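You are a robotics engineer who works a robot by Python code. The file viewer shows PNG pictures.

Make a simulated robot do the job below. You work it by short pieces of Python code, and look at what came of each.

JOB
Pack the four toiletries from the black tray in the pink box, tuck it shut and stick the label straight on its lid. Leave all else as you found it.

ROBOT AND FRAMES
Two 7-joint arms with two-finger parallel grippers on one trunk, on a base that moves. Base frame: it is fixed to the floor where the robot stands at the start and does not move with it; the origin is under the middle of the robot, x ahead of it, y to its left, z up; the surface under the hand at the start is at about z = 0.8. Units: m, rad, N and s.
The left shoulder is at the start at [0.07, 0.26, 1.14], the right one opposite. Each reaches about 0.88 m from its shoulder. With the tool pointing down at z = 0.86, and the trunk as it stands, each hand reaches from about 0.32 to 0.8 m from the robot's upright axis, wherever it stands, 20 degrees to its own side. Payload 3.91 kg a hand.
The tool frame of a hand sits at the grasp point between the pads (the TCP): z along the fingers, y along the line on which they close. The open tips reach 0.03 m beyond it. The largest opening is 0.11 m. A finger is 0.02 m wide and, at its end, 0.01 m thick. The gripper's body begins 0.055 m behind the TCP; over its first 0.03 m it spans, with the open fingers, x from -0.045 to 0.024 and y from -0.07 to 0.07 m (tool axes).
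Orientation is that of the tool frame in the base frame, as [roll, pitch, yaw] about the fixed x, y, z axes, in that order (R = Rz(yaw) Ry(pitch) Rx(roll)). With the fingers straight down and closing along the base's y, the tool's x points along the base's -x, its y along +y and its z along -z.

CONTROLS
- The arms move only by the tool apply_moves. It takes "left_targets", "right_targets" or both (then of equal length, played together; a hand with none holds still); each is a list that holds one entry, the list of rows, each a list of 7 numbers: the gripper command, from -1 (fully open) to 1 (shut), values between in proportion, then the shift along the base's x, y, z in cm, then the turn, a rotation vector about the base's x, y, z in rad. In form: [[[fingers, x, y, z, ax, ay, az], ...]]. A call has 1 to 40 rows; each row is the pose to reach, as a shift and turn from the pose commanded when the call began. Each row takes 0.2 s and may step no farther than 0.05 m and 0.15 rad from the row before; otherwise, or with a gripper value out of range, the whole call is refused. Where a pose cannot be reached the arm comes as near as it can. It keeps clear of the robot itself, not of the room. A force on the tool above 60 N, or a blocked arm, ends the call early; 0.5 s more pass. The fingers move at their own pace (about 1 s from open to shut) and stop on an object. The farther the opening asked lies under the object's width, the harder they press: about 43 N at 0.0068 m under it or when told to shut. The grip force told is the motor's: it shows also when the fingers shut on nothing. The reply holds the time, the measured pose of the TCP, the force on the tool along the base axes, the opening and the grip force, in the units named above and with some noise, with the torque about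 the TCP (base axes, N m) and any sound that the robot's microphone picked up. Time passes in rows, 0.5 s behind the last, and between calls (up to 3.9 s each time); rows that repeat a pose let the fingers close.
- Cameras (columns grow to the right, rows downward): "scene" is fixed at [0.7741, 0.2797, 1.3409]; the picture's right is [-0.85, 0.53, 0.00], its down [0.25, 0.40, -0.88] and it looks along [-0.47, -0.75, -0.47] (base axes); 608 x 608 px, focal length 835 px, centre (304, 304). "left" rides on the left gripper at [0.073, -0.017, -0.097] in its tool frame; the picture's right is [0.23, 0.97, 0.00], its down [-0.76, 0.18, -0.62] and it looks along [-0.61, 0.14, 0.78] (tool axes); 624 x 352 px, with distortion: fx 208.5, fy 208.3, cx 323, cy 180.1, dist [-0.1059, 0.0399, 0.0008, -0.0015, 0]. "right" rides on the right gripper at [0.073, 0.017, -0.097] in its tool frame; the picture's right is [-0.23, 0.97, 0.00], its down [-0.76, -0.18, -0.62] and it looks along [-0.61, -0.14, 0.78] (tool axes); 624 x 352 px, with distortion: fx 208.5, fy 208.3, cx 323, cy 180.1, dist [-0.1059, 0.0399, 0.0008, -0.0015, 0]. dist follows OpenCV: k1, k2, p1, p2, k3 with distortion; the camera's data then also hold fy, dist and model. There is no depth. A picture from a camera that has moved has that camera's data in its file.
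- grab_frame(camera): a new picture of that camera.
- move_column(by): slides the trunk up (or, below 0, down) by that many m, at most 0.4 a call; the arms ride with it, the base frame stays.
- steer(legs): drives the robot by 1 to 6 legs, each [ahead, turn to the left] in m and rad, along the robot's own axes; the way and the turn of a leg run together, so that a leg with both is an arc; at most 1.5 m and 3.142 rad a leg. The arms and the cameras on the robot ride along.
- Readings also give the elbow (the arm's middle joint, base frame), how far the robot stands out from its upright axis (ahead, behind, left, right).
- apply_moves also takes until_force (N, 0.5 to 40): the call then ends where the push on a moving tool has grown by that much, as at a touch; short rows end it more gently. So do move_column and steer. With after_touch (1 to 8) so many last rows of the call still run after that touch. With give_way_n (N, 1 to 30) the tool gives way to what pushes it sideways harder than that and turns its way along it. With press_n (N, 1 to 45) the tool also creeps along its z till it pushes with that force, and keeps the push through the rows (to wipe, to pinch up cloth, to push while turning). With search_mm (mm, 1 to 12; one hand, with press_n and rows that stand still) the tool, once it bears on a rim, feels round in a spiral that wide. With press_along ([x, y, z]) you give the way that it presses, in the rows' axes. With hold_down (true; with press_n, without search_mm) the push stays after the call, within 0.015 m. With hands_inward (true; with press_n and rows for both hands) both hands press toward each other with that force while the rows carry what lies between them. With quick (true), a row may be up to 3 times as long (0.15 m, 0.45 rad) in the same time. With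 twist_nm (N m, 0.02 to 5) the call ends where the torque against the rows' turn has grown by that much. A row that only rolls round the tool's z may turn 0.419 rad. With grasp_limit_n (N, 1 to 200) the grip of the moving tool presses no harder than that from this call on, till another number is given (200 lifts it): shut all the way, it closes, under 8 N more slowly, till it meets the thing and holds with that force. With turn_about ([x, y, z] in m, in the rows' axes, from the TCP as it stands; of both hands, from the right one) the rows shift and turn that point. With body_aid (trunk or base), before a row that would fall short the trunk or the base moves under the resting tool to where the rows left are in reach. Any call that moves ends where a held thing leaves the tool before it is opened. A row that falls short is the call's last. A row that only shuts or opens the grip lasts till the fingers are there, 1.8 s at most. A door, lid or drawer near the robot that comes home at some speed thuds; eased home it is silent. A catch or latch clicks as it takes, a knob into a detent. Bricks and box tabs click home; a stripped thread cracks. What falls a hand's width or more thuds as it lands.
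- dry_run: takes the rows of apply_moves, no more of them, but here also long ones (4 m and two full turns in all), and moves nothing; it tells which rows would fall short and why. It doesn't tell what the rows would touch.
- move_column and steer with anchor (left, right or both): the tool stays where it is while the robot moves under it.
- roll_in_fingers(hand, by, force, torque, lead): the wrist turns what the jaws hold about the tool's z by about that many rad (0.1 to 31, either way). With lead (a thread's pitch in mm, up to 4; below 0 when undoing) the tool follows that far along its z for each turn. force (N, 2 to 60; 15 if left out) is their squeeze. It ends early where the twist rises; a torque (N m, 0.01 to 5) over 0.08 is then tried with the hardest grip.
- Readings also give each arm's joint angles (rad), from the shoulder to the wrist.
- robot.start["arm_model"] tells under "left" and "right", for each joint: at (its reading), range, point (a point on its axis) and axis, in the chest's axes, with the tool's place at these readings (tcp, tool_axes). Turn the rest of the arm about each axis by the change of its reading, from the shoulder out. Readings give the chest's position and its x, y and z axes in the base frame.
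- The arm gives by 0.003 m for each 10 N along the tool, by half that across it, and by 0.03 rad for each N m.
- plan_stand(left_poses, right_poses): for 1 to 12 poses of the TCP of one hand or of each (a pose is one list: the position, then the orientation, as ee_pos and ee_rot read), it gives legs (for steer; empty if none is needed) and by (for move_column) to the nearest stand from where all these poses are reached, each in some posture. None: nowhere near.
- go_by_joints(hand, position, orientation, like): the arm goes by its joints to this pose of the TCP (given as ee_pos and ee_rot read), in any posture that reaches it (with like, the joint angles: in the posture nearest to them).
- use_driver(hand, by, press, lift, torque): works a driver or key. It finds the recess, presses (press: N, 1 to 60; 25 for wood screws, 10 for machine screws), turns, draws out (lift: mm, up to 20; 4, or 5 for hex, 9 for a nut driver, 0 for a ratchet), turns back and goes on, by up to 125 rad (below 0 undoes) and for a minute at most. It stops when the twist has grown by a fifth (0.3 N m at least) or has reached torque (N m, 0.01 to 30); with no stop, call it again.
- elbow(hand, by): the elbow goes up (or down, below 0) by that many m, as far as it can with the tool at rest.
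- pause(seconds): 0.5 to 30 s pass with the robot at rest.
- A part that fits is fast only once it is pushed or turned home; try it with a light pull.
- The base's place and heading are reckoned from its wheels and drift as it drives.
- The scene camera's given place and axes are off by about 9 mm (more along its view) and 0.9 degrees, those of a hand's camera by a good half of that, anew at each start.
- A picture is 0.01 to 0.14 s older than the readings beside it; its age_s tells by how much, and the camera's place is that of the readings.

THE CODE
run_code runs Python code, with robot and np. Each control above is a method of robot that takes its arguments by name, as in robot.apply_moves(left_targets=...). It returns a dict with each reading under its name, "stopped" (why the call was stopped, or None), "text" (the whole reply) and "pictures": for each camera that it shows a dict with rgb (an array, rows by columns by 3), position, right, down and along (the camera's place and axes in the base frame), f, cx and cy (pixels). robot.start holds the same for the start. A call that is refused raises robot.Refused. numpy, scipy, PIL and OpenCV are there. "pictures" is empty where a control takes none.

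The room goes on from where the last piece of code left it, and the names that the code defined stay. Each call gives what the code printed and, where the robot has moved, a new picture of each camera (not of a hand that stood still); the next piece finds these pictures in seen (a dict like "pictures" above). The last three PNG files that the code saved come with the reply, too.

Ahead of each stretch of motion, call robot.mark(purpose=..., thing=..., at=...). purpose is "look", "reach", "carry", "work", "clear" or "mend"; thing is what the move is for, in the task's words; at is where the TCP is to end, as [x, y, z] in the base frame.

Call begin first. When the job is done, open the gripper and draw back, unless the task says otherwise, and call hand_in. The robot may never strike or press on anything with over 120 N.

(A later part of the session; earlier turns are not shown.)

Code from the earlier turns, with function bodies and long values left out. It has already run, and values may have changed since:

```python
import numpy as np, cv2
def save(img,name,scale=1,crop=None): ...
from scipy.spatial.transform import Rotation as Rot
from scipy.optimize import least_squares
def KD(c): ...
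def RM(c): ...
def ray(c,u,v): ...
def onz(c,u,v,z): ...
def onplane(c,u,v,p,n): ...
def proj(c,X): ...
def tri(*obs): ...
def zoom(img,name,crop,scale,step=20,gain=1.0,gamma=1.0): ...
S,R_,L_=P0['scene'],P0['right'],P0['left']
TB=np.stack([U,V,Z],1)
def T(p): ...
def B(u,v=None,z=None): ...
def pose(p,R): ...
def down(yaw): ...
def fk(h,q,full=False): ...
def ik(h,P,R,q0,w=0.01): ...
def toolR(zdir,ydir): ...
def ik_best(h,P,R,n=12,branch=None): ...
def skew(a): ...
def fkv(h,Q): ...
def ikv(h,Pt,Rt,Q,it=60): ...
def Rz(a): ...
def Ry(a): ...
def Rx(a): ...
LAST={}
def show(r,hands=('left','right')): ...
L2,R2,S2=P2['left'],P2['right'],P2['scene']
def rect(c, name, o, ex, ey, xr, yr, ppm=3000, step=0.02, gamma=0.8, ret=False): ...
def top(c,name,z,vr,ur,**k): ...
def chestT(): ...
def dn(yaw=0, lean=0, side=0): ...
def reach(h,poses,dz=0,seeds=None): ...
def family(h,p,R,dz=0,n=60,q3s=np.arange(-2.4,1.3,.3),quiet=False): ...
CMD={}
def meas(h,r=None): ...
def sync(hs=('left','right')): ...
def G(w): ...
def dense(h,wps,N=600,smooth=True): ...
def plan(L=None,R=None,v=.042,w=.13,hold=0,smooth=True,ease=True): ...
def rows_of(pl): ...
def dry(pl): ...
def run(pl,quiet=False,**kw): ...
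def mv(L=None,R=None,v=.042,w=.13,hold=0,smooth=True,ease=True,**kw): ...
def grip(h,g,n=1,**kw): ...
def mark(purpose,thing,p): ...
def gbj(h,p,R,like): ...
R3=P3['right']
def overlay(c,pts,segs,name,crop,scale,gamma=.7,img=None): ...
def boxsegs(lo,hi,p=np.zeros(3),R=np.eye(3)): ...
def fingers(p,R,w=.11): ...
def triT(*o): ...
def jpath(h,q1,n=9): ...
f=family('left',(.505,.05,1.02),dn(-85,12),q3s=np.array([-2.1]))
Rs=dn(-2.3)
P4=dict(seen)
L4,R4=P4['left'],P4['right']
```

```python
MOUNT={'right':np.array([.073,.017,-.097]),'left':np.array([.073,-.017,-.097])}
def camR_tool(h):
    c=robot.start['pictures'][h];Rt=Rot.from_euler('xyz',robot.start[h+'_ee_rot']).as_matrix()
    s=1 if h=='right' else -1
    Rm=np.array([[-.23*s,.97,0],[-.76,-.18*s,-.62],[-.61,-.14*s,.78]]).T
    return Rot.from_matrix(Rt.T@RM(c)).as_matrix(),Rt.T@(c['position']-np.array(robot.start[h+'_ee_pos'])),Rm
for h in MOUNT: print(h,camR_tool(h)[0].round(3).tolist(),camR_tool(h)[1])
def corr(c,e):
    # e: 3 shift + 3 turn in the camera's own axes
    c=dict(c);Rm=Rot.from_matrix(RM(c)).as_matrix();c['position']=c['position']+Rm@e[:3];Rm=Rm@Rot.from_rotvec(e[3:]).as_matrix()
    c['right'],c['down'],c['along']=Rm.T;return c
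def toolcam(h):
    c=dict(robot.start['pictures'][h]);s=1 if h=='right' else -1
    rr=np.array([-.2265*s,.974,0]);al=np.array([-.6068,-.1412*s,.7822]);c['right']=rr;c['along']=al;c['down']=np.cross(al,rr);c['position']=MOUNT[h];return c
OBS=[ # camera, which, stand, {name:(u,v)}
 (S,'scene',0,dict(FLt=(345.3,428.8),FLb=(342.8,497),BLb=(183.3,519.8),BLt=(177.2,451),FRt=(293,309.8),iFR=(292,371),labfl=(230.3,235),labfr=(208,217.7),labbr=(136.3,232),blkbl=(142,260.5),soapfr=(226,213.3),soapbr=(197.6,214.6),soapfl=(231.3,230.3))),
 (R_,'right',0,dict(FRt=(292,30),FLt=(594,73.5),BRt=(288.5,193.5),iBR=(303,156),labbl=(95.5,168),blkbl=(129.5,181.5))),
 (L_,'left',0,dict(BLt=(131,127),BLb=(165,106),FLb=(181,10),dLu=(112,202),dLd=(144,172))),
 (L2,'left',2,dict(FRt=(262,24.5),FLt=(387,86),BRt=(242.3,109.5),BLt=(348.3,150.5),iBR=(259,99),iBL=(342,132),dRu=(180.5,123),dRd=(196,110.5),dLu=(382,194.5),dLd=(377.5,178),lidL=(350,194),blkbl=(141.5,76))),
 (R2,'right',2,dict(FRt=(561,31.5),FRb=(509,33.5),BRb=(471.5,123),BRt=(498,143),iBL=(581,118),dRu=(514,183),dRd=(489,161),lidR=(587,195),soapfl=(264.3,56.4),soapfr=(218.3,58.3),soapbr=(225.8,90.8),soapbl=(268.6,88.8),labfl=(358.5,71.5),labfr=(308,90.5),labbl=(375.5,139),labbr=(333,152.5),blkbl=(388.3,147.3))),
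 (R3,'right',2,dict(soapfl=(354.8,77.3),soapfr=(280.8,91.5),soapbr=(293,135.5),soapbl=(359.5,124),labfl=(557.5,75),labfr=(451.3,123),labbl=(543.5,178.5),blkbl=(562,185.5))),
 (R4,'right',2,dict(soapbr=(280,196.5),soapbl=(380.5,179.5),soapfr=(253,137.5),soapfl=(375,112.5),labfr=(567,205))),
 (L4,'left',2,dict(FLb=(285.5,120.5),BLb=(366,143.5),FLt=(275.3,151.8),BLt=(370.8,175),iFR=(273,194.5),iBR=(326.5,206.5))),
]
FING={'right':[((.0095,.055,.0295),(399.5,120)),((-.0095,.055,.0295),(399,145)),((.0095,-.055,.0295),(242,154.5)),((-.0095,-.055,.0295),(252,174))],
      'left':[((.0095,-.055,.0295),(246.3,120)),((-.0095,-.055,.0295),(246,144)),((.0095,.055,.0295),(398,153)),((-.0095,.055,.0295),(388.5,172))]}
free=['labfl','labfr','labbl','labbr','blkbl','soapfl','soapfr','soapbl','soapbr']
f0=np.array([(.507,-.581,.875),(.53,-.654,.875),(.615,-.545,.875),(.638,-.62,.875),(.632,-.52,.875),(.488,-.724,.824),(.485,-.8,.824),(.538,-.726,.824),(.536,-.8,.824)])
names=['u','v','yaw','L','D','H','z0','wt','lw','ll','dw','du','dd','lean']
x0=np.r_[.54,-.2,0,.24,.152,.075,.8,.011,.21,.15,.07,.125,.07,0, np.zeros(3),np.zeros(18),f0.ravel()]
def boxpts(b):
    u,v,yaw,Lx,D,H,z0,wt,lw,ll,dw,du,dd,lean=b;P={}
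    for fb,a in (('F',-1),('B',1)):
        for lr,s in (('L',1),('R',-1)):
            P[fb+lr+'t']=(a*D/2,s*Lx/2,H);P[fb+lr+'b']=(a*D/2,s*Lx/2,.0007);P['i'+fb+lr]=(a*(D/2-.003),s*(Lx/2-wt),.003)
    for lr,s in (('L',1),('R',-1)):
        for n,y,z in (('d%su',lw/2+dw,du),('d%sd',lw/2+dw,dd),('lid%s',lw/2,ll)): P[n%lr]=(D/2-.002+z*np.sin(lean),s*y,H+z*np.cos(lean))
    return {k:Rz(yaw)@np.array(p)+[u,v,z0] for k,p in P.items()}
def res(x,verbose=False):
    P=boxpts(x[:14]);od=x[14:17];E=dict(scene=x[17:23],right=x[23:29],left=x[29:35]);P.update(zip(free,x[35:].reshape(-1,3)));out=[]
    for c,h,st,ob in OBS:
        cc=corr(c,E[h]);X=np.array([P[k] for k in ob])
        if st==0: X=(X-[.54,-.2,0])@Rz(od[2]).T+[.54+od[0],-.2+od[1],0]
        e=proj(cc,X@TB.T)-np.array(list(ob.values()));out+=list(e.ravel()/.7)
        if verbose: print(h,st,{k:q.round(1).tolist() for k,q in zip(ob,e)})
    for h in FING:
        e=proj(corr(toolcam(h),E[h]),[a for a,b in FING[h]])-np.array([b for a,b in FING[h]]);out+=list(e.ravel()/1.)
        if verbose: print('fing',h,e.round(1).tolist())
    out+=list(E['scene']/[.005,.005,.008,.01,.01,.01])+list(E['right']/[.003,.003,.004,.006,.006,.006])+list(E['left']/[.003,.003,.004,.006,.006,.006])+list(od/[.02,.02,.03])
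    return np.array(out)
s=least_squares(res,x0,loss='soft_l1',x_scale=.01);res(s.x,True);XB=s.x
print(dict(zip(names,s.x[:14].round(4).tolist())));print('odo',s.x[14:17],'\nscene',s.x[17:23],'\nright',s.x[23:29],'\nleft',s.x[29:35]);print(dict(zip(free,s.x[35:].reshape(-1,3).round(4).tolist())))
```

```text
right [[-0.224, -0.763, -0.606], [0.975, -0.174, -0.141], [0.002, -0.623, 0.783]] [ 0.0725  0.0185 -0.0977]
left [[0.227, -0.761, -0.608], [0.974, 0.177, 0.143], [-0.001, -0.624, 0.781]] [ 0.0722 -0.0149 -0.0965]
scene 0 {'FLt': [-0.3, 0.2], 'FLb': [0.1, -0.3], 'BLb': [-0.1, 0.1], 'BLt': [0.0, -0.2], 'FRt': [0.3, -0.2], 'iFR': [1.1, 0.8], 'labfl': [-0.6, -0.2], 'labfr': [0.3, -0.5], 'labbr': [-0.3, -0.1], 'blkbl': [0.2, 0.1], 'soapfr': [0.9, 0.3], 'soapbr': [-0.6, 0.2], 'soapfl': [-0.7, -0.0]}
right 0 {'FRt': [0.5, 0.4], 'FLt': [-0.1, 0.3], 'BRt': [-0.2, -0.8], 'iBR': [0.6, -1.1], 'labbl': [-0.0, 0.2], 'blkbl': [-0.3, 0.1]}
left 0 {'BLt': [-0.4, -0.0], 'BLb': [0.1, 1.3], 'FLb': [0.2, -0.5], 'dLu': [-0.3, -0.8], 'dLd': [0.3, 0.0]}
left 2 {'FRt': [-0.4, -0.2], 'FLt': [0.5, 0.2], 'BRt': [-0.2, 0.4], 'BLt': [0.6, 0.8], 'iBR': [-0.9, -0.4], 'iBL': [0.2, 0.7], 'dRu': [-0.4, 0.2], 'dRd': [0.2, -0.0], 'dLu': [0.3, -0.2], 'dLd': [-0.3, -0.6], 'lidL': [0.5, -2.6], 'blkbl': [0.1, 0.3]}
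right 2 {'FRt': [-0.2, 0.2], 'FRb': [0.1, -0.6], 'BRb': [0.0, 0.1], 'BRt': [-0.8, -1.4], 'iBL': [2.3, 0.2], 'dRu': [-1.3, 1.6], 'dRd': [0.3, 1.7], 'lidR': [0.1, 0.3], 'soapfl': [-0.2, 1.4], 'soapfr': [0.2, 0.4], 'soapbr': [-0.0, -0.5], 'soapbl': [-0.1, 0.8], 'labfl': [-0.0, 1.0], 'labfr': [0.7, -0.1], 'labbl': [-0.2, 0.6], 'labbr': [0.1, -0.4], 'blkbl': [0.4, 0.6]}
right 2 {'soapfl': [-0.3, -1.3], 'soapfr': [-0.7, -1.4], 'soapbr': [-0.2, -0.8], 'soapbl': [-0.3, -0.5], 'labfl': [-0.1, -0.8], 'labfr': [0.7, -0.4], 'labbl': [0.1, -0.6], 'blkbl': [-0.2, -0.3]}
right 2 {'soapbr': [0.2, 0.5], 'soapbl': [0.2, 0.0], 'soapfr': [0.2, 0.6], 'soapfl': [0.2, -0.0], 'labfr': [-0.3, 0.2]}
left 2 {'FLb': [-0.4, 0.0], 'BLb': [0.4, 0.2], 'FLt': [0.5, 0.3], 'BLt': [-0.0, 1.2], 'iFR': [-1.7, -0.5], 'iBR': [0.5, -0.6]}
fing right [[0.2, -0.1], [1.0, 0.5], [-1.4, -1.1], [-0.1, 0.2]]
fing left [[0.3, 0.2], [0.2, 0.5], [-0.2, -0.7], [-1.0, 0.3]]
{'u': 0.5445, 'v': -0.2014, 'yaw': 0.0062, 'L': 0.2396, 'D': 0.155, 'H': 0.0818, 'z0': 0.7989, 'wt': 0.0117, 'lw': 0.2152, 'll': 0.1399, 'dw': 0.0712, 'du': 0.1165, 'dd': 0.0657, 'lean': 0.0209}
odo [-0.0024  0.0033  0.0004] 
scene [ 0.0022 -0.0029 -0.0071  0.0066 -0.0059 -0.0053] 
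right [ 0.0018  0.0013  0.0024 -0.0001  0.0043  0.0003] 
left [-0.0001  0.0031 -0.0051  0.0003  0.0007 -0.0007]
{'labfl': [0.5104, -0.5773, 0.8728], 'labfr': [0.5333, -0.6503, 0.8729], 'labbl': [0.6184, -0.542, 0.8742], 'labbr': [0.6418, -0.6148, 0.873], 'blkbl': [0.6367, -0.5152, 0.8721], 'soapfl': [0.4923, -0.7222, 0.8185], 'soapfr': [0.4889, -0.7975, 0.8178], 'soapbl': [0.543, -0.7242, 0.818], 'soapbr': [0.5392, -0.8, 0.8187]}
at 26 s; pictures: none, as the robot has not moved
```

```python
EC=dict(scene=XB[17:23],right=XB[23:29],left=XB[29:35])
def cc(h,c=None): return corr(seen[h] if c is None else c,EC[h])
mark('reach','soap',CMD['right'][0])
r=grip('right',1.,1,grasp_limit_n=20)
pl=plan(R=[((.513,-.758,.90),dn(-2.3)),((.513,-.66,.965),dn(20)),((.52,-.40,.975),dn(68)),((.535,-.19,.965),dn(90)),((.54,-.146,.91),dn(90)),((.54,-.145,.85),dn(90))])
dry(pl)
```

```text
t 27.2 stopped: None
  right T [ 0.5134 -0.7632  0.8377] rot [3.139, -0.002, 2.753] F [-0.6  0.4  1.2] tq [-0.05, 0.02, -0.03] open 0.0741 gf 16.9 q [ 1.36  1.33 -2.    1.62 -0.94 -0.08  2.08]
  > right joints allow a turn about the tool's z of: [0.873, -5.061]
   err right [ 0.4 -0.7 -1.3] 0.003
dry 21 rows: every row is in reach
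at 27 s; pictures: scene, right
```

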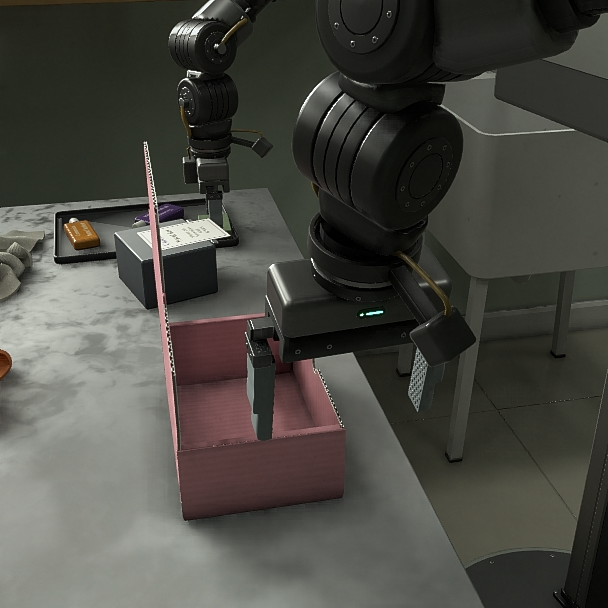

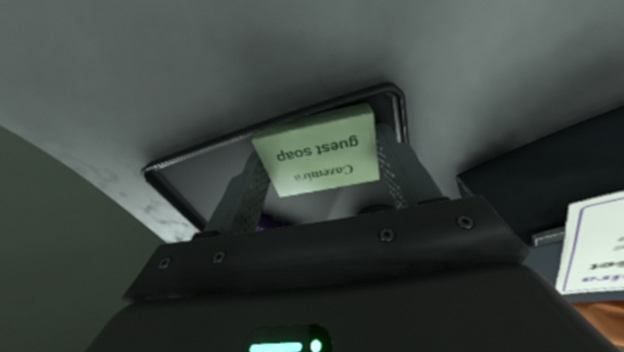

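```python
mark('carry','soap',(.54,-.145,.838))
pl=plan(R=[((.513,-.758,.90),dn(-2.3)),((.513,-.66,.965),dn(20)),((.52,-.40,.975),dn(68)),((.535,-.19,.965),dn(90)),((.54,-.146,.925),dn(90))])
r=run(pl)
```

```text
t 30.4 stopped: stopped in row 14 (right hand): the held thing left the tool; the commanded pose is now the measured one
  right T [ 0.5206 -0.4049  0.9731] rot [3.138, 0.006, -2.321] F [ 0.7 -1.  -0.5] tq [0.07, -0.02, 0.03] open 0.0581 gf 0.1 q [ 1.71  0.6  -1.95  2.1  -1.25 -0.05  2.07]
  > right joints allow a turn about the tool's z of: [0.873, -5.061]
  > heard: thud
  > stopped in row 14 (right hand): the held thing left the tool; the commanded pose is now the measured one
   err right [0. 0. 0.] 0.0
at 30 s; pictures: scene, right
```

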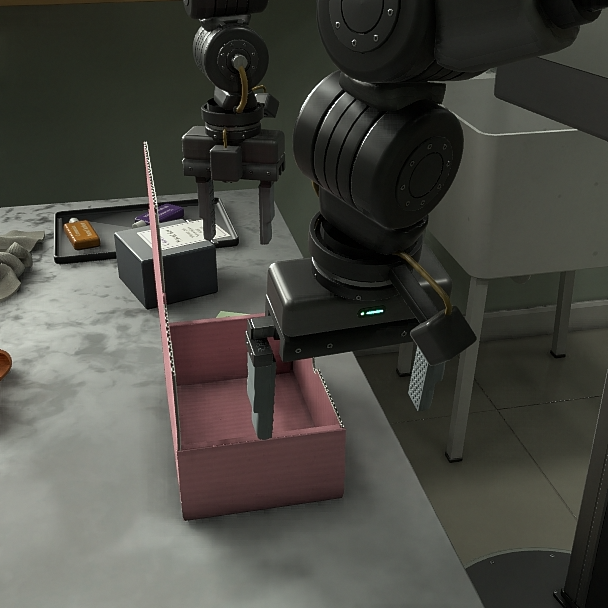

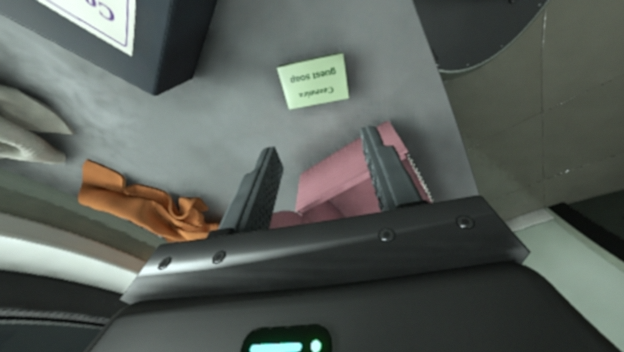

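```python
P5=dict(seen);R5=P5['right'];S5=P5['scene']
zoom(R5['rgb'],'r1.png',(240,35,440,215),6,step=10,gamma=.8)
zoom(R4['rgb'],'r2.png',(220,80,440,230),5,step=10,gamma=.7)
zoom(S5['rgb'],'s1.png',(190,290,280,330),10,step=10,gamma=.8)
print(LAST['r']['text'])
```

```text
time_s: 30.4
left_ee_pos: [0.4904, -0.1273, 1.0203]
left_ee_rot: [3.139, 0.208, 1.308]
left_contact_force: [-1.1, -0.8, 1.2]
left_torque: [0.03, -0.04, 0.04]
left_opening: 0.1098
left_gripper_force: 0.1
left_joint angles: [1.866, 0.607, -2.066, 1.861, -1.0, 0.232, 1.148]
left_elbow: [0.4076, 0.1251, 1.3627]
right_ee_pos: [0.3517, -0.5579, 0.9731]
right_ee_rot: [3.138, 0.006, -2.321]
right_contact_force: [0.3, -1.2, -0.5]
right_torque: [0.07, -0.02, 0.03]
right_opening: 0.0581
right_gripper_force: 0.1
right_joint angles: [1.712, 0.599, -1.953, 2.105, -1.25, -0.051, 2.07]
right_elbow: [0.2754, -0.7634, 1.3163]
right joints allow a turn about the tool's z of: [0.873, -5.061]
trunk travel left (down, up): [-0.786, 0.154]
robot x, y, heading: [-0.0525, -0.2584, -0.152]
stands out: [0.583, 0.284, 0.527, 0.528]
chest position: [-0.0494, -0.2615, 1.2808]
chest axes: [[0.9879, -0.155, 0.0012], [0.155, 0.9879, 0.0033], [-0.0017, -0.0031, 1.0]]
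heard: thud
stopped in row 14 (right hand): the held thing left the tool; the commanded pose is now the measured one
at 30 s; pictures: r1.png, r2.png, s1.png
```

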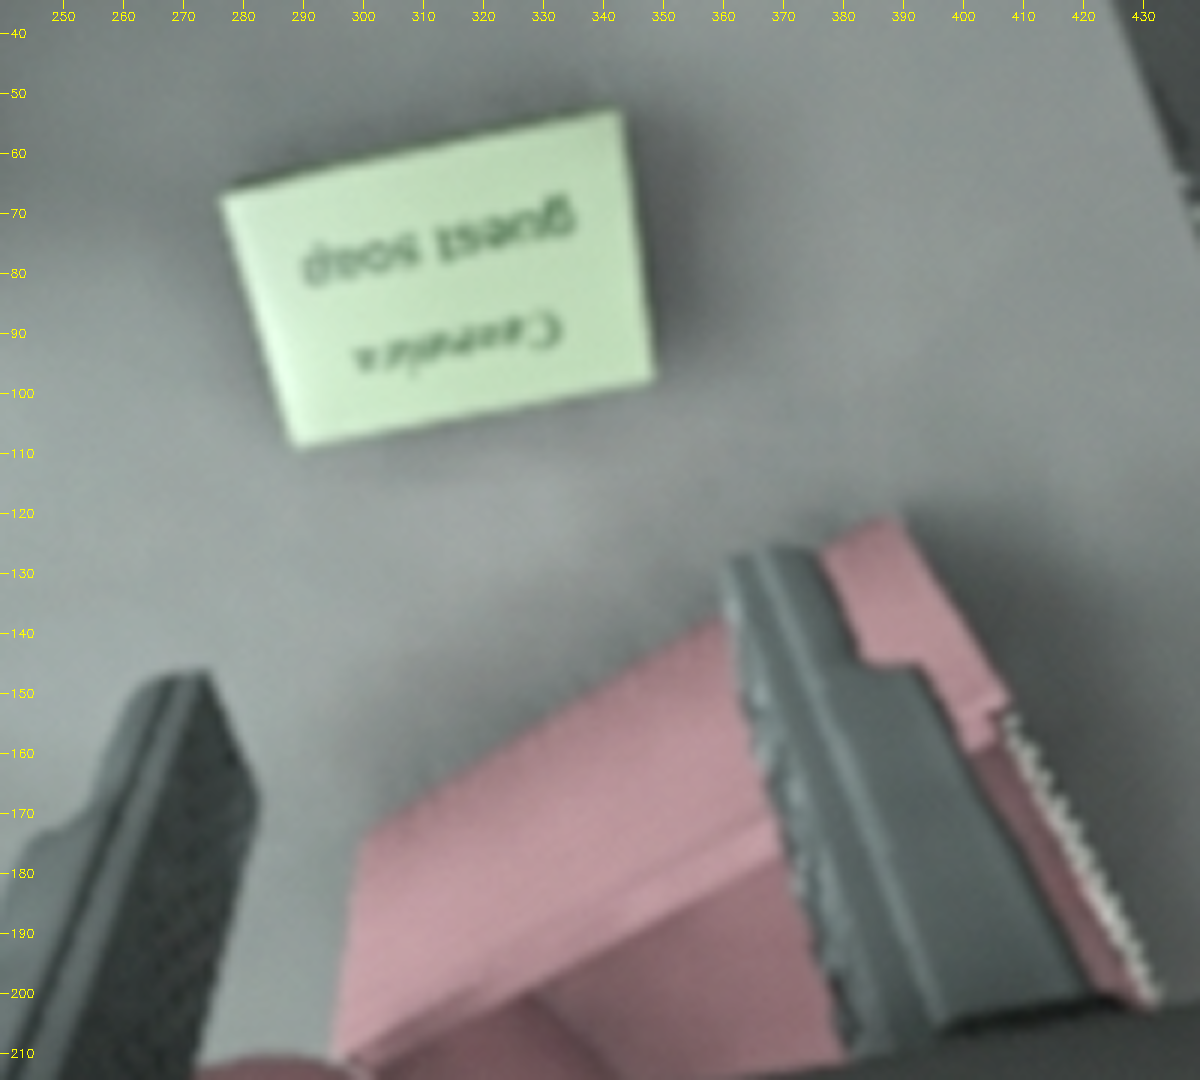

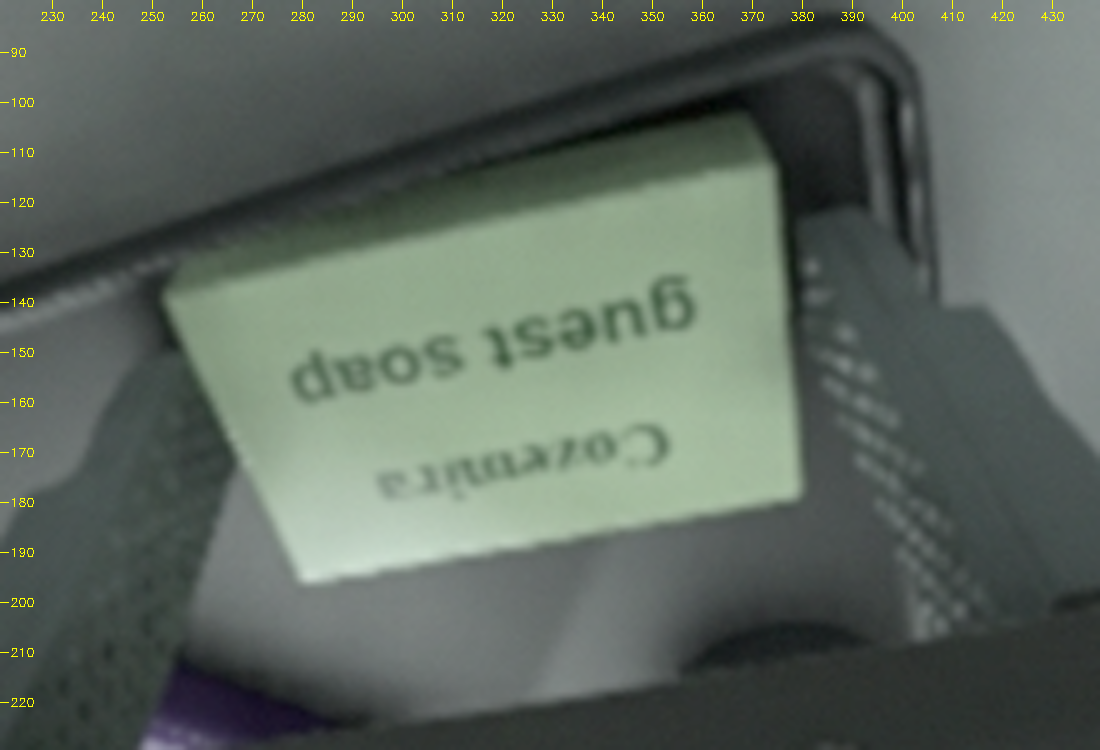

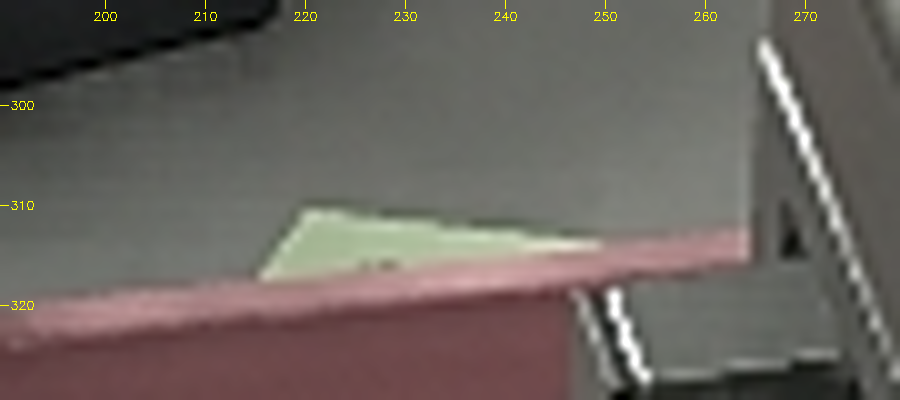

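```python
c4=cc('right',R4);c5=cc('right',R5)
pt=T(onz(c4,375,112.5,.8185));print('top fl',pt)
o,d=ray(c4,368,102);o=T(o);d=T(d);t=((pt[:2]-o[:2])@d[:2])/(d[:2]@d[:2]);print('bottom fl',o+d*t)
for z in (.812,.816,.82):
    q=np.array([T(onz(c5,u,v,z)) for u,v in [(276,67),(343.3,52.5),(349,98),(288.3,109.5)]])
    print(z,q.mean(0),np.linalg.norm(q-np.roll(q,1,0),axis=1),np.degrees(np.arctan2(*((q[3]-q[0])+(q[2]-q[1]))[[1,0]])))
print(q)
print('box FRb',T(onz(c5,389.5,119.5,.7996)),boxpts(XB[:14])['FRb'],'BRb',T(onz(c5,300,173.5,.7996)),boxpts(XB[:14])['BRb'],'BRt',T(onz(c5,294.5,211,.8807)))
print('block corner',T(onz(c5,192,78,.799)),T(onz(c5,156,95,.873)))
top(c5,'r1.png',.816,(-.28,-.58),(.40,.68),ppm=3500,step=.02)
```

```text
top fl [ 0.4923 -0.7223  0.8185]
bottom fl [ 0.4925 -0.7229  0.7985]
0.812 [ 0.5202 -0.4196  0.812 ] [0.0506 0.0763 0.0508 0.0766] 64.5752931295499
0.816 [ 0.5195 -0.4203  0.816 ] [0.0498 0.0751 0.05   0.0754] 64.57529312954999
0.82 [ 0.5188 -0.4209  0.82  ] [0.049  0.0739 0.0492 0.0742] 64.57529312954996
[[ 0.5417 -0.4589  0.82  ]
 [ 0.4749 -0.4274  0.82  ]
 [ 0.4959 -0.3829  0.82  ]
 [ 0.5629 -0.4147  0.82  ]]
box FRb [ 0.4675 -0.3192  0.7996] [ 0.4678 -0.3217  0.7996] BRb [ 0.6255 -0.3202  0.7996] [ 0.6228 -0.3207  0.7996] BRt [ 0.6266 -0.3202  0.8807]
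block corner [ 0.6382 -0.5134  0.799 ] [ 0.6349 -0.5125  0.873 ]
at 30 s; pictures: r1.png
```

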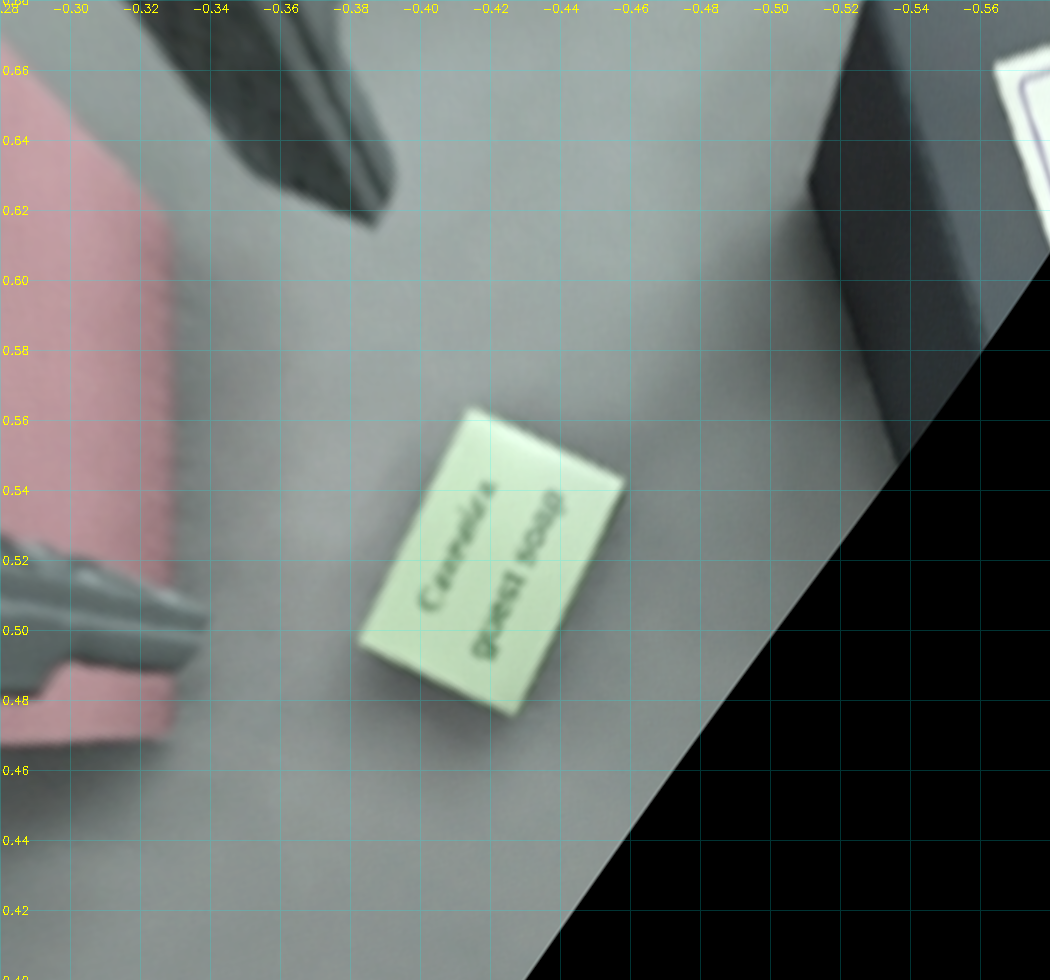

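```python
mark('mend','soap that fell on the table',(.5195,-.4203,.830))
Rs=dn(64.6)
mv(R=[((.5195,-.419,.91),Rs,G(.096)),((.5195,-.4203,.845),Rs)],v=.03,quiet=True)
r=mv(R=[((.5195,-.4203,.830),Rs)],v=.008,until_force=3)
P6=dict(r['pictures'])
```

```text
t 33.6 stopped: None
  right T [ 0.518  -0.4173  0.8313] rot [-3.135, -0.008, -2.361] F [ 0.5  0.3 -0.2] tq [0.0, -0.01, 0.01] open 0.0964 gf 0.1 q [ 1.41  0.58 -2.05  1.87 -1.07 -0.29  1.88]
  > right joints allow a turn about the tool's z of: [1.222, -4.887]
   err right [-1.5  3.   1.3] 0.01
at 34 s; pictures: scene, right
```

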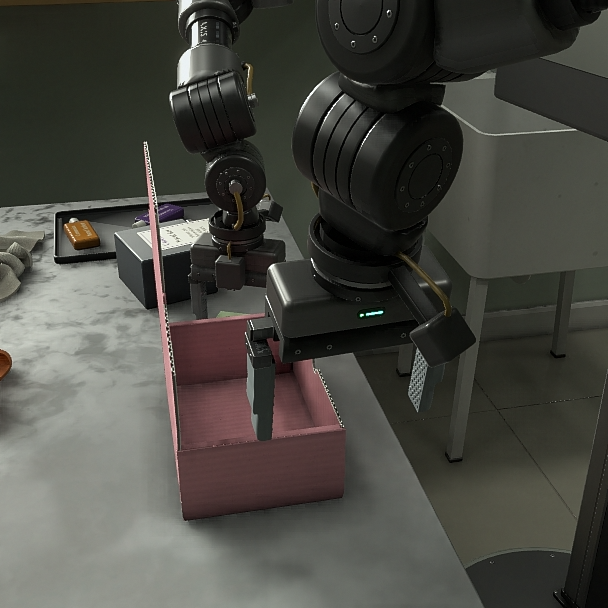

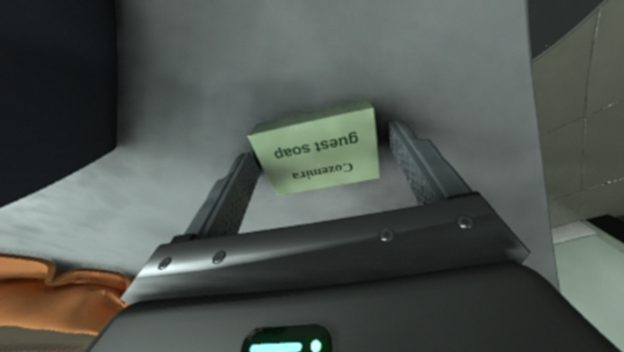

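```python
def still(n=4,cam='scene'):
    rs=[robot.grab_frame(camera=cam) for _ in range(n)];out={}
    for h in ('left','right'):
        if h+'_ee_pos' not in rs[0]: return None
        out[h]=(np.mean([meas(h,r)[0] for r in rs],0),Rot.from_matrix([meas(h,r)[1] for r in rs]).mean().as_matrix(),np.mean([T(r[h+'_contact_force']) for r in rs],0),np.std([meas(h,r)[0] for r in rs],0))
    return out
r=robot.grab_frame(camera='scene');print(r.keys(),r.get('time_s'))
sync(('right',))
p=CMD['right'][0]
r=mv(R=[(p+[0,0,-.006],None)],v=.002,until_force=2.5,ease=False)
```

```text
dict_keys(['stopped', 'text', 'taken', 'pictures']) None
t 34.6 stopped: stopped in row 2 (right hand): the force on the tool changed by as much as was asked; the commanded pose now lies on the row's line, as far along as the tool got
  right T [ 0.5183 -0.4172  0.8309] rot [-3.136, -0.004, -2.362] F [-0.4 -0.8 -0.1] tq [0.01, -0.01, -0.02] open 0.0964 gf 0.1 q [ 1.4   0.58 -2.04  1.86 -1.07 -0.29  1.88]
  > right joints allow a turn about the tool's z of: [1.222, -4.887]
  > stopped in row 2 (right hand): the force on the tool changed by as much as was asked; the commanded pose now lies on the row's line, as far along as the tool got
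   err right [0. 0. 0.] 0.0
at 35 s; pictures: scene
```

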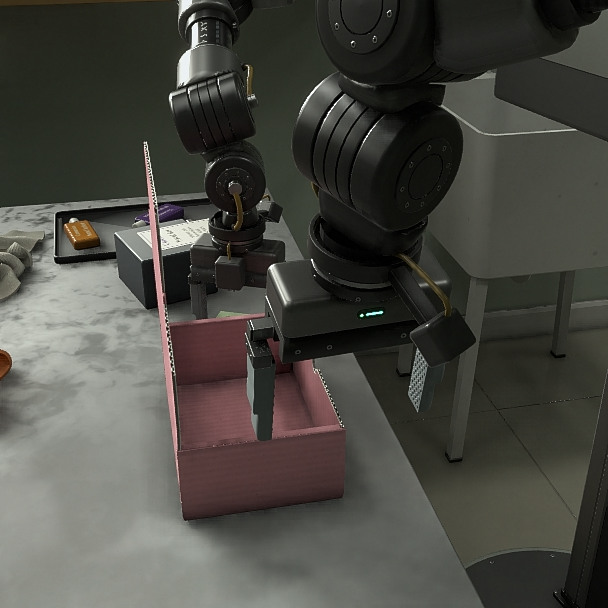

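```python
p=CMD['right'][0]+[0,0,.0005]
r=run({'right':[(p,CMD['right'][1],1.)]*3},grasp_limit_n=35)
mark('carry','soap',(.54,-.145,.834))
r=mv(R=[((.519,-.41,.905),dn(66)),((.525,-.33,.948),dn(78)),((.535,-.20,.948),dn(90)),((.54,-.146,.91),dn(90))],v=.035)
```

```text
t 36.1 stopped: None
  right T [ 0.521  -0.4171  0.8299] rot [-3.136, -0.004, -2.362] F [-0.9  0.1  0.3] tq [-0.02, -0.02, 0.0] open 0.0741 gf 33.6 q [ 1.4   0.58 -2.04  1.86 -1.07 -0.29  1.88]
  > right joints allow a turn about the tool's z of: [1.222, -4.887]
   err right [ 2.7  0.1 -1.5] 0.0
t 39.3 stopped: None
  right T [ 0.5443 -0.1467  0.9089] rot [3.138, -0.002, -1.918] F [ 0.   0.2 -0.7] tq [-0.01, -0.02, 0.01] open 0.0741 gf 33.8 q [ 1.53 -0.1  -1.94  1.32 -1.2   0.06  1.63]
  > right joints allow a turn about the tool's z of: [1.396, -4.887]
   err right [ 4.3 -0.7 -1.1] 0.004
at 39 s; pictures: scene, right
```

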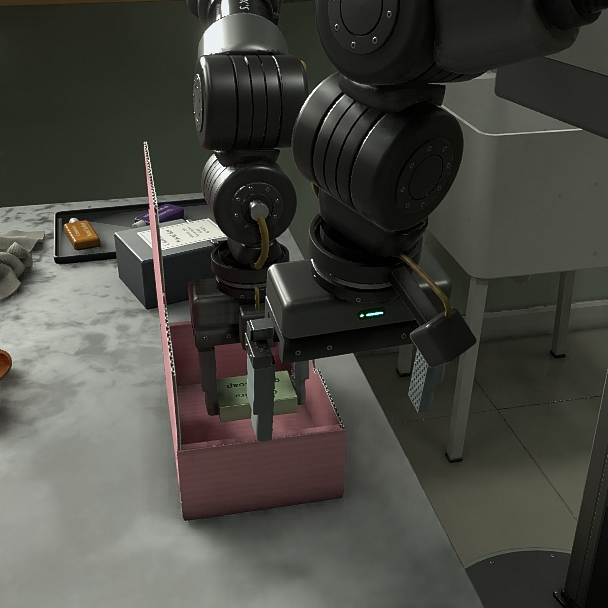

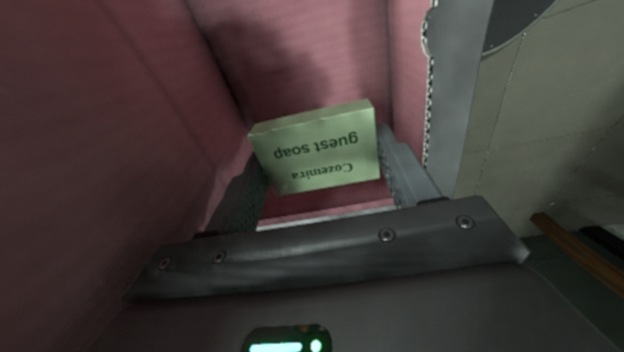

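```python
def blend(h,k=.6):
    p,R=meas(h);p0,R0=CMD[h];CMD[h]=(p0+k*(p-p0),Rot.from_rotvec(k*.6*Rot.from_matrix(R@R0.T).as_rotvec()).as_matrix()@R0)
P7=dict(seen)
blend('right',.8)
mv(R=[((.545,-.145,.843),dn(90))],v=.03,quiet=True)
r=mv(R=[((.545,-.145,.831),dn(90))],v=.005,until_force=3,ease=False)
mark('clear','soap',(.545,-.145,.93))
r=grip('right',G(.088),2)
```

```text
t 41.9 stopped: stopped in row 3 (right hand): the force on the tool changed by as much as was asked; the commanded pose now lies on the row's line, as far along as the tool got
  right T [ 0.544  -0.1456  0.8334] rot [3.14, -0.002, -1.92] F [-0.1 -0.3  0.4] tq [-0.04, -0.01, 0.0] open 0.0741 gf 33.4 q [ 1.41 -0.15 -2.05  1.16 -1.09  0.03  1.55]
  > right joints allow a turn about the tool's z of: [1.745, -4.887]
  > stopped in row 3 (right hand): the force on the tool changed by as much as was asked; the commanded pose now lies on the row's line, as far along as the tool got
   err right [0. 0. 0.] 0.0
t 42.6 stopped: None
  right T [ 0.5425 -0.1445  0.833 ] rot [3.14, -0.003, -1.92] F [-0.2 -0.9 -0.4] tq [0.01, 0.01, 0.03] open 0.088 gf 0.1 q [ 1.41 -0.15 -2.05  1.16 -1.1   0.03  1.55]
  > right joints allow a turn about the tool's z of: [1.745, -4.887]
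   err right [-1.5  1.2 -0.4] 0.001
at 43 s; pictures: scene, right
```

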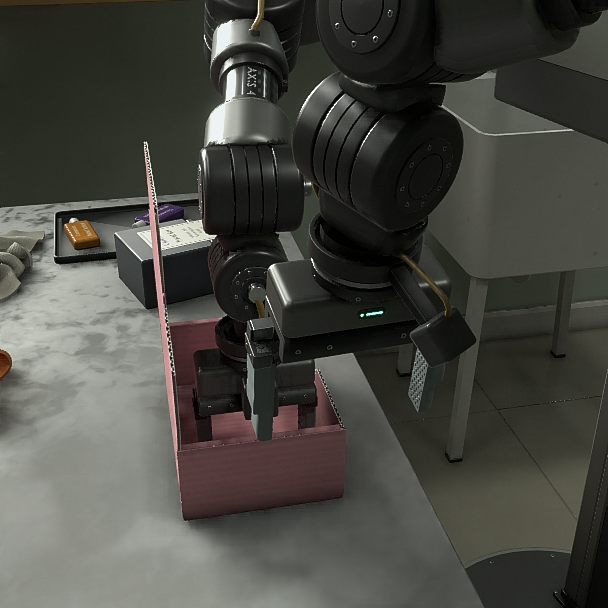

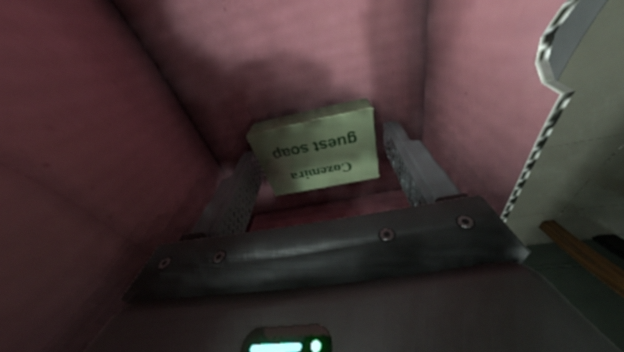

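```python
c3=cc('right',R3)
q=np.array([T(onz(c3,u,v,.822)) for u,v in [(265,156),(255.5,178),(306.5,201),(318.5,184)]]);print(q,q.mean(0))
blend('right',.4)
tgt=(.598,-.827,.895)
pl=plan(R=[((.543,-.147,.905),dn(90),G(.088)),((.53,-.22,.95),dn(88)),((.53,-.42,.955),dn(75)),((.57,-.70,.945),dn(52),G(.07)),(tgt,dn(45))],v=.046)
dry(pl)
mark('reach','purple shower gel bottle',(.598,-.827,.835))
r=run(pl)
P8=dict(r['pictures'])
top(cc('right',P8['right']),'r1.png',.822,(-.70,-.92),(.50,.78),ppm=3800,gamma=.7,step=.02)
```

```text
[[ 0.5568 -0.8406  0.822 ]
 [ 0.5855 -0.8661  0.822 ]
 [ 0.6408 -0.8121  0.822 ]
 [ 0.6141 -0.788   0.822 ]] [ 0.5993 -0.8267  0.822 ]
dry 19 rows: every row is in reach
t 47.0 stopped: None
  right T [ 0.5974 -0.8289  0.8969] rot [-3.135, 0.003, -2.701] F [-0.1 -0.7  0.5] tq [0.0, 0.02, -0.03] open 0.07 gf 0.0 q [ 1.65  1.21 -2.21  1.22 -1.04  0.21  1.04]
  > right joints allow a turn about the tool's z of: [2.094, -4.014]
   err right [-0.6 -1.9  1.9] 0.008
Traceback (most recent call last):
  File "code29", line 11, in <module>
    top(cc('right',P8['right']),'r1.png',.822,(-.70,-.92),(.50,.78),ppm=3800,gamma=.7,step=.02)
                   ~~^^^^^^^^^
KeyError: 'right'
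at 47 s; pictures: scene, right
```

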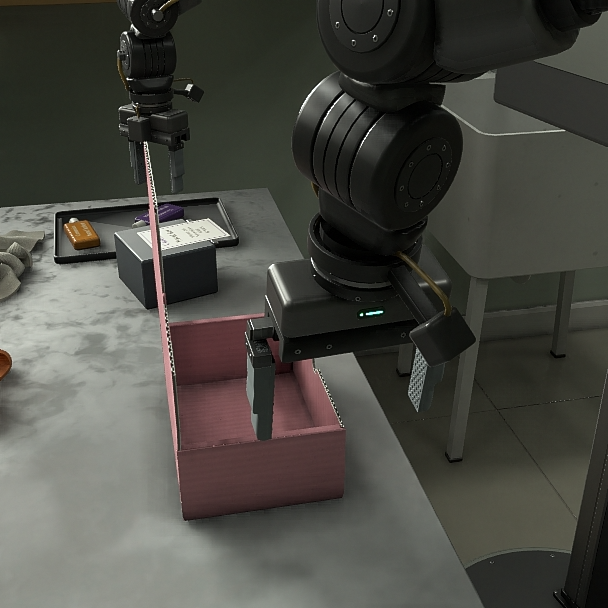

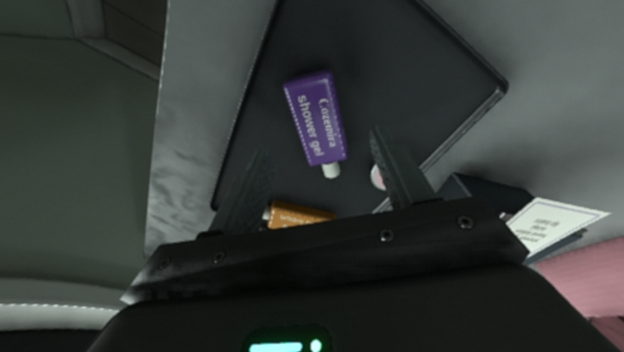

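```python
P8=dict(seen);blend('right',.5)
top(cc('right'),'r1.png',.822,(-.70,-.92),(.50,.78),ppm=3800,gamma=.7,step=.02)
```

```text
at 47 s; pictures: r1.png
```

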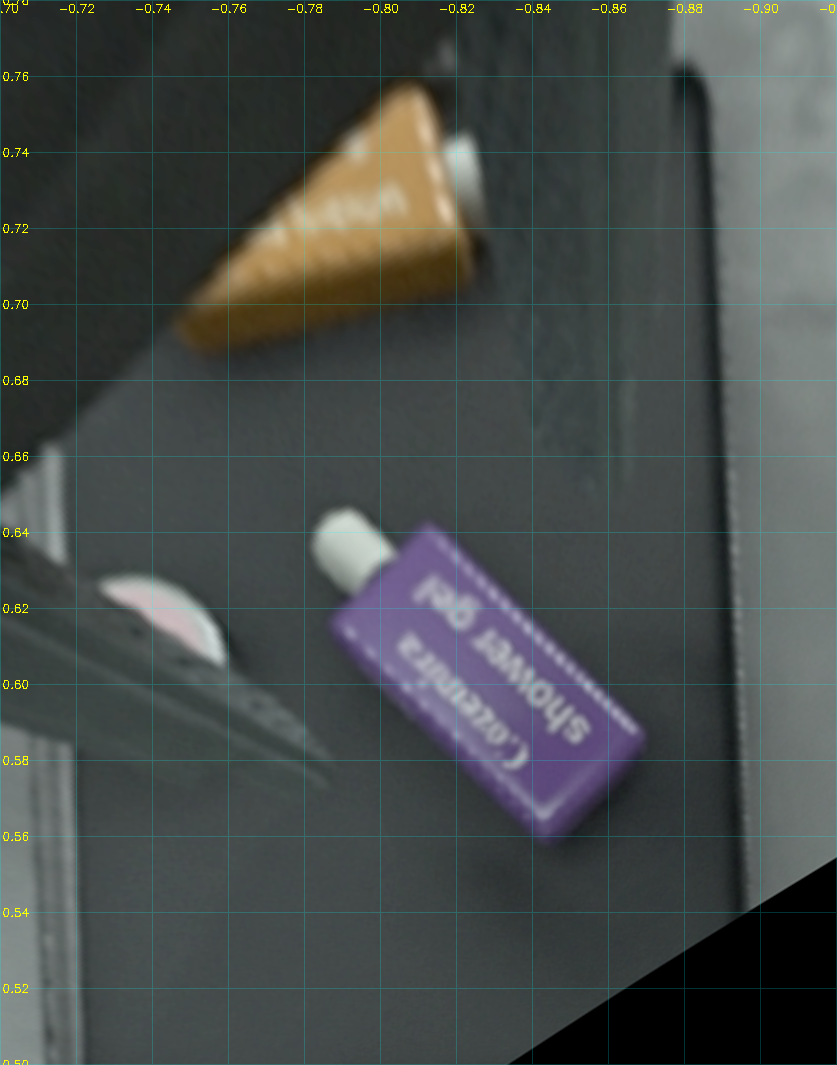

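```python
def pick(p,R,zlow=.831,lim=35,zfast=.843):
    mv(R=[((p[0],p[1],zfast),R)],v=.028,quiet=True)
    r=mv(R=[((p[0],p[1],zlow),R)],v=.005,until_force=3,ease=False)
    q=CMD['right'][0]+[0,0,.001 if r['stopped'] else 0]
    return run({'right':[(q,CMD['right'][1],1.)]*4},grasp_limit_n=lim)
r=pick((.601,-.827),dn(45))
```

```text
t 49.5 stopped: stopped in row 3 (right hand): the force on the tool changed by as much as was asked; the commanded pose now lies on the row's line, as far along as the tool got
  right T [ 0.6015 -0.8256  0.833 ] rot [-3.14, 0.003, -2.699] F [0.3 1.  0.6] tq [0.03, 0.0, -0.01] open 0.07 gf 0.1 q [ 1.44  1.12 -2.18  1.09 -0.88  0.26  1.06]
  > right joints allow a turn about the tool's z of: [2.094, -4.189]
  > stopped in row 3 (right hand): the force on the tool changed by as much as was asked; the commanded pose now lies on the row's line, as far along as the tool got
   err right [0. 0. 0.] 0.0
t 50.8 stopped: None
  right T [ 0.6022 -0.827   0.8333] rot [-3.14, 0.003, -2.699] F [ 0.5 -0.3  0.2] tq [-0.04, -0.02, -0.01] open 0.041 gf 31.8 q [ 1.44  1.12 -2.18  1.09 -0.88  0.26  1.05]
  > right joints allow a turn about the tool's z of: [2.094, -4.189]
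   err right [ 0.6 -1.5 -0.7] 0.0
at 51 s; pictures: scene, right
```

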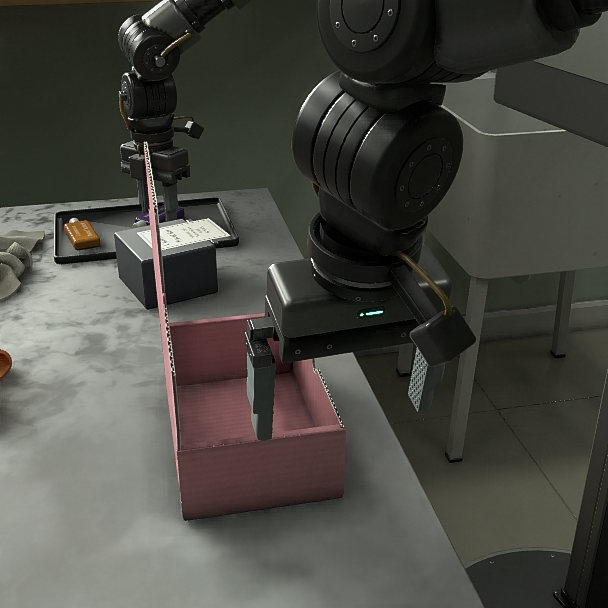

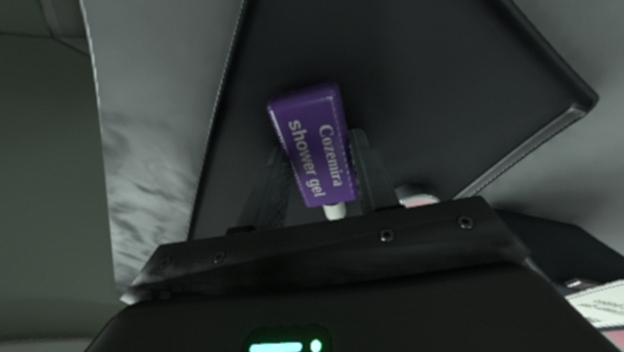

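```python
blend('right',.4)
Rp=dn(90,0,-12)
pl=plan(R=[((.598,-.82,.89),dn(46)),((.565,-.70,.955),dn(56)),((.53,-.42,.962),dn(80,0,-6)),((.538,-.27,.95),dn(90,0,-12)),((.553,-.241,.90),Rp),((.564,-.241,.853),Rp)],v=.04)
dry(pl)
mark('carry','purple shower gel bottle',(.566,-.241,.840))
r=run(pl)
```

```text
dry 21 rows: every row is in reach
t 55.5 stopped: None
  right T [ 0.5624 -0.2429  0.8546] rot [-2.934, -0.003, -1.926] F [-0.1  0.4 -1.5] tq [0.03, 0.01, -0.02] open 0.041 gf 32.4 q [ 1.49  0.11 -2.06  1.61 -1.1  -0.3   1.7 ]
  > right joints allow a turn about the tool's z of: [1.396, -4.887]
   err right [-1.6 -1.9  1.6] 0.009
at 56 s; pictures: scene, right
```

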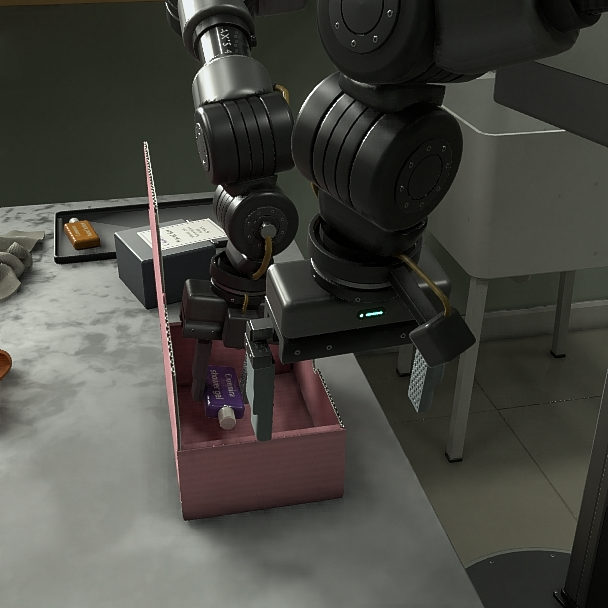

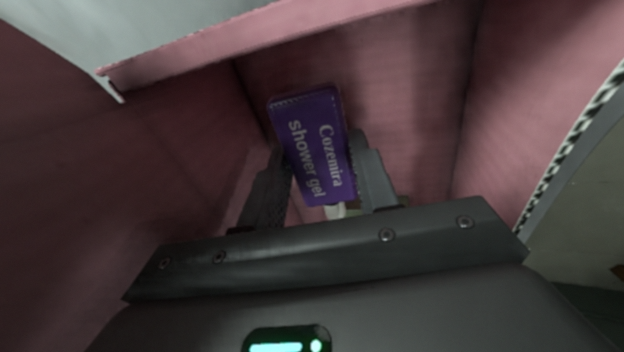

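```python
P9=dict(seen);blend('right',.5)
r=mv(R=[((.569,-.241,.836),Rp)],v=.005,until_force=3,ease=False)
p=CMD['right'][0]+[0,0,.002]
mark('clear','purple shower gel bottle',p+[-.015,0,.07])
r=run({'right':[(p,Rp,G(.051))]*3})
tgt=(.722,-.765,.89)
pl=plan(R=[(p+[-.012,0,.06],Rp,G(.051)),((.538,-.28,.95),dn(91,0,-10)),((.54,-.43,.96),dn(95,0,-4)),((.66,-.68,.945),dn(102),G(.06)),(tgt,dn(104))],v=.046)
dry(pl)
dry(plan(R=[((.538,-.28,.95),dn(91,0,-10)),((.54,-.43,.96),dn(95,0,-4)),((.66,-.68,.945),dn(102),G(.06)),(tgt,dn(104)),((.722,-.765,.833),dn(104))]))
```

```text
t 57.1 stopped: stopped in row 4 (right hand): the force on the tool changed by as much as was asked; the commanded pose now lies on the row's line, as far along as the tool got
  right T [ 0.5678 -0.2414  0.8376] rot [-2.938, -0.003, -1.918] F [-0.1 -1.4 -0.9] tq [0.0, 0.06, -0.01] open 0.041 gf 32.3 q [ 1.46  0.1  -2.08  1.56 -1.07 -0.3   1.65]
  > right joints allow a turn about the tool's z of: [1.571, -4.887]
  > stopped in row 4 (right hand): the force on the tool changed by as much as was asked; the commanded pose now lies on the row's line, as far along as the tool got
   err right [0. 0. 0.] 0.0
t 58.0 stopped: None
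  right T [ 0.5687 -0.2417  0.8396] rot [-2.926, 0.001, -1.917] F [-0.3 -0.3 -0.2] tq [0.03, 0.01, -0.03] open 0.0509 gf 0.1 q [ 1.46  0.11 -2.07  1.57 -1.07 -0.32  1.66]
  > right joints allow a turn about the tool's z of: [1.571, -4.887]
   err right [ 1.  -0.4  0. ] 0.006
dry 17 rows: every row is in reach
dry 20 rows: every row is in reach
at 58 s; pictures: scene, right
```

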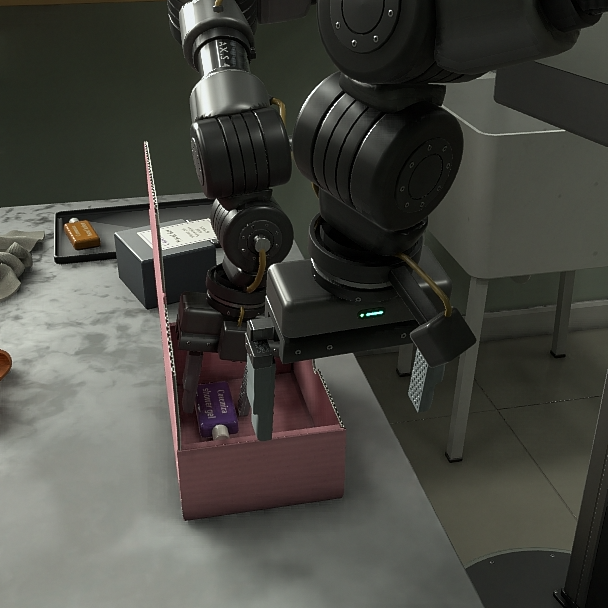

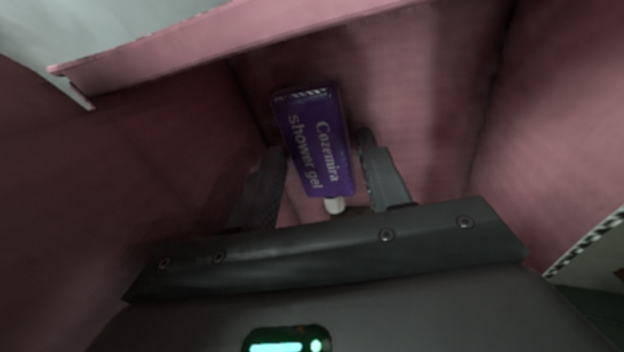

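```python
mark('reach','orange hand lotion bottle',(.722,-.765,.834))
r=run(pl);blend('right',.5)
```

```text
t 61.9 stopped: None
  right T [ 0.7232 -0.7674  0.8871] rot [-3.138, 0.003, -1.679] F [ 0.7  0.7 -0.2] tq [0.04, 0.03, 0.03] open 0.0599 gf 0.1 q [ 1.45  0.7  -2.3   0.48 -1.03  0.65 -0.04]
  > right joints allow a turn about the tool's z of: [3.142, -3.142]
   err right [ 1.2 -2.4 -2.9] 0.007
at 62 s; pictures: scene, right
```

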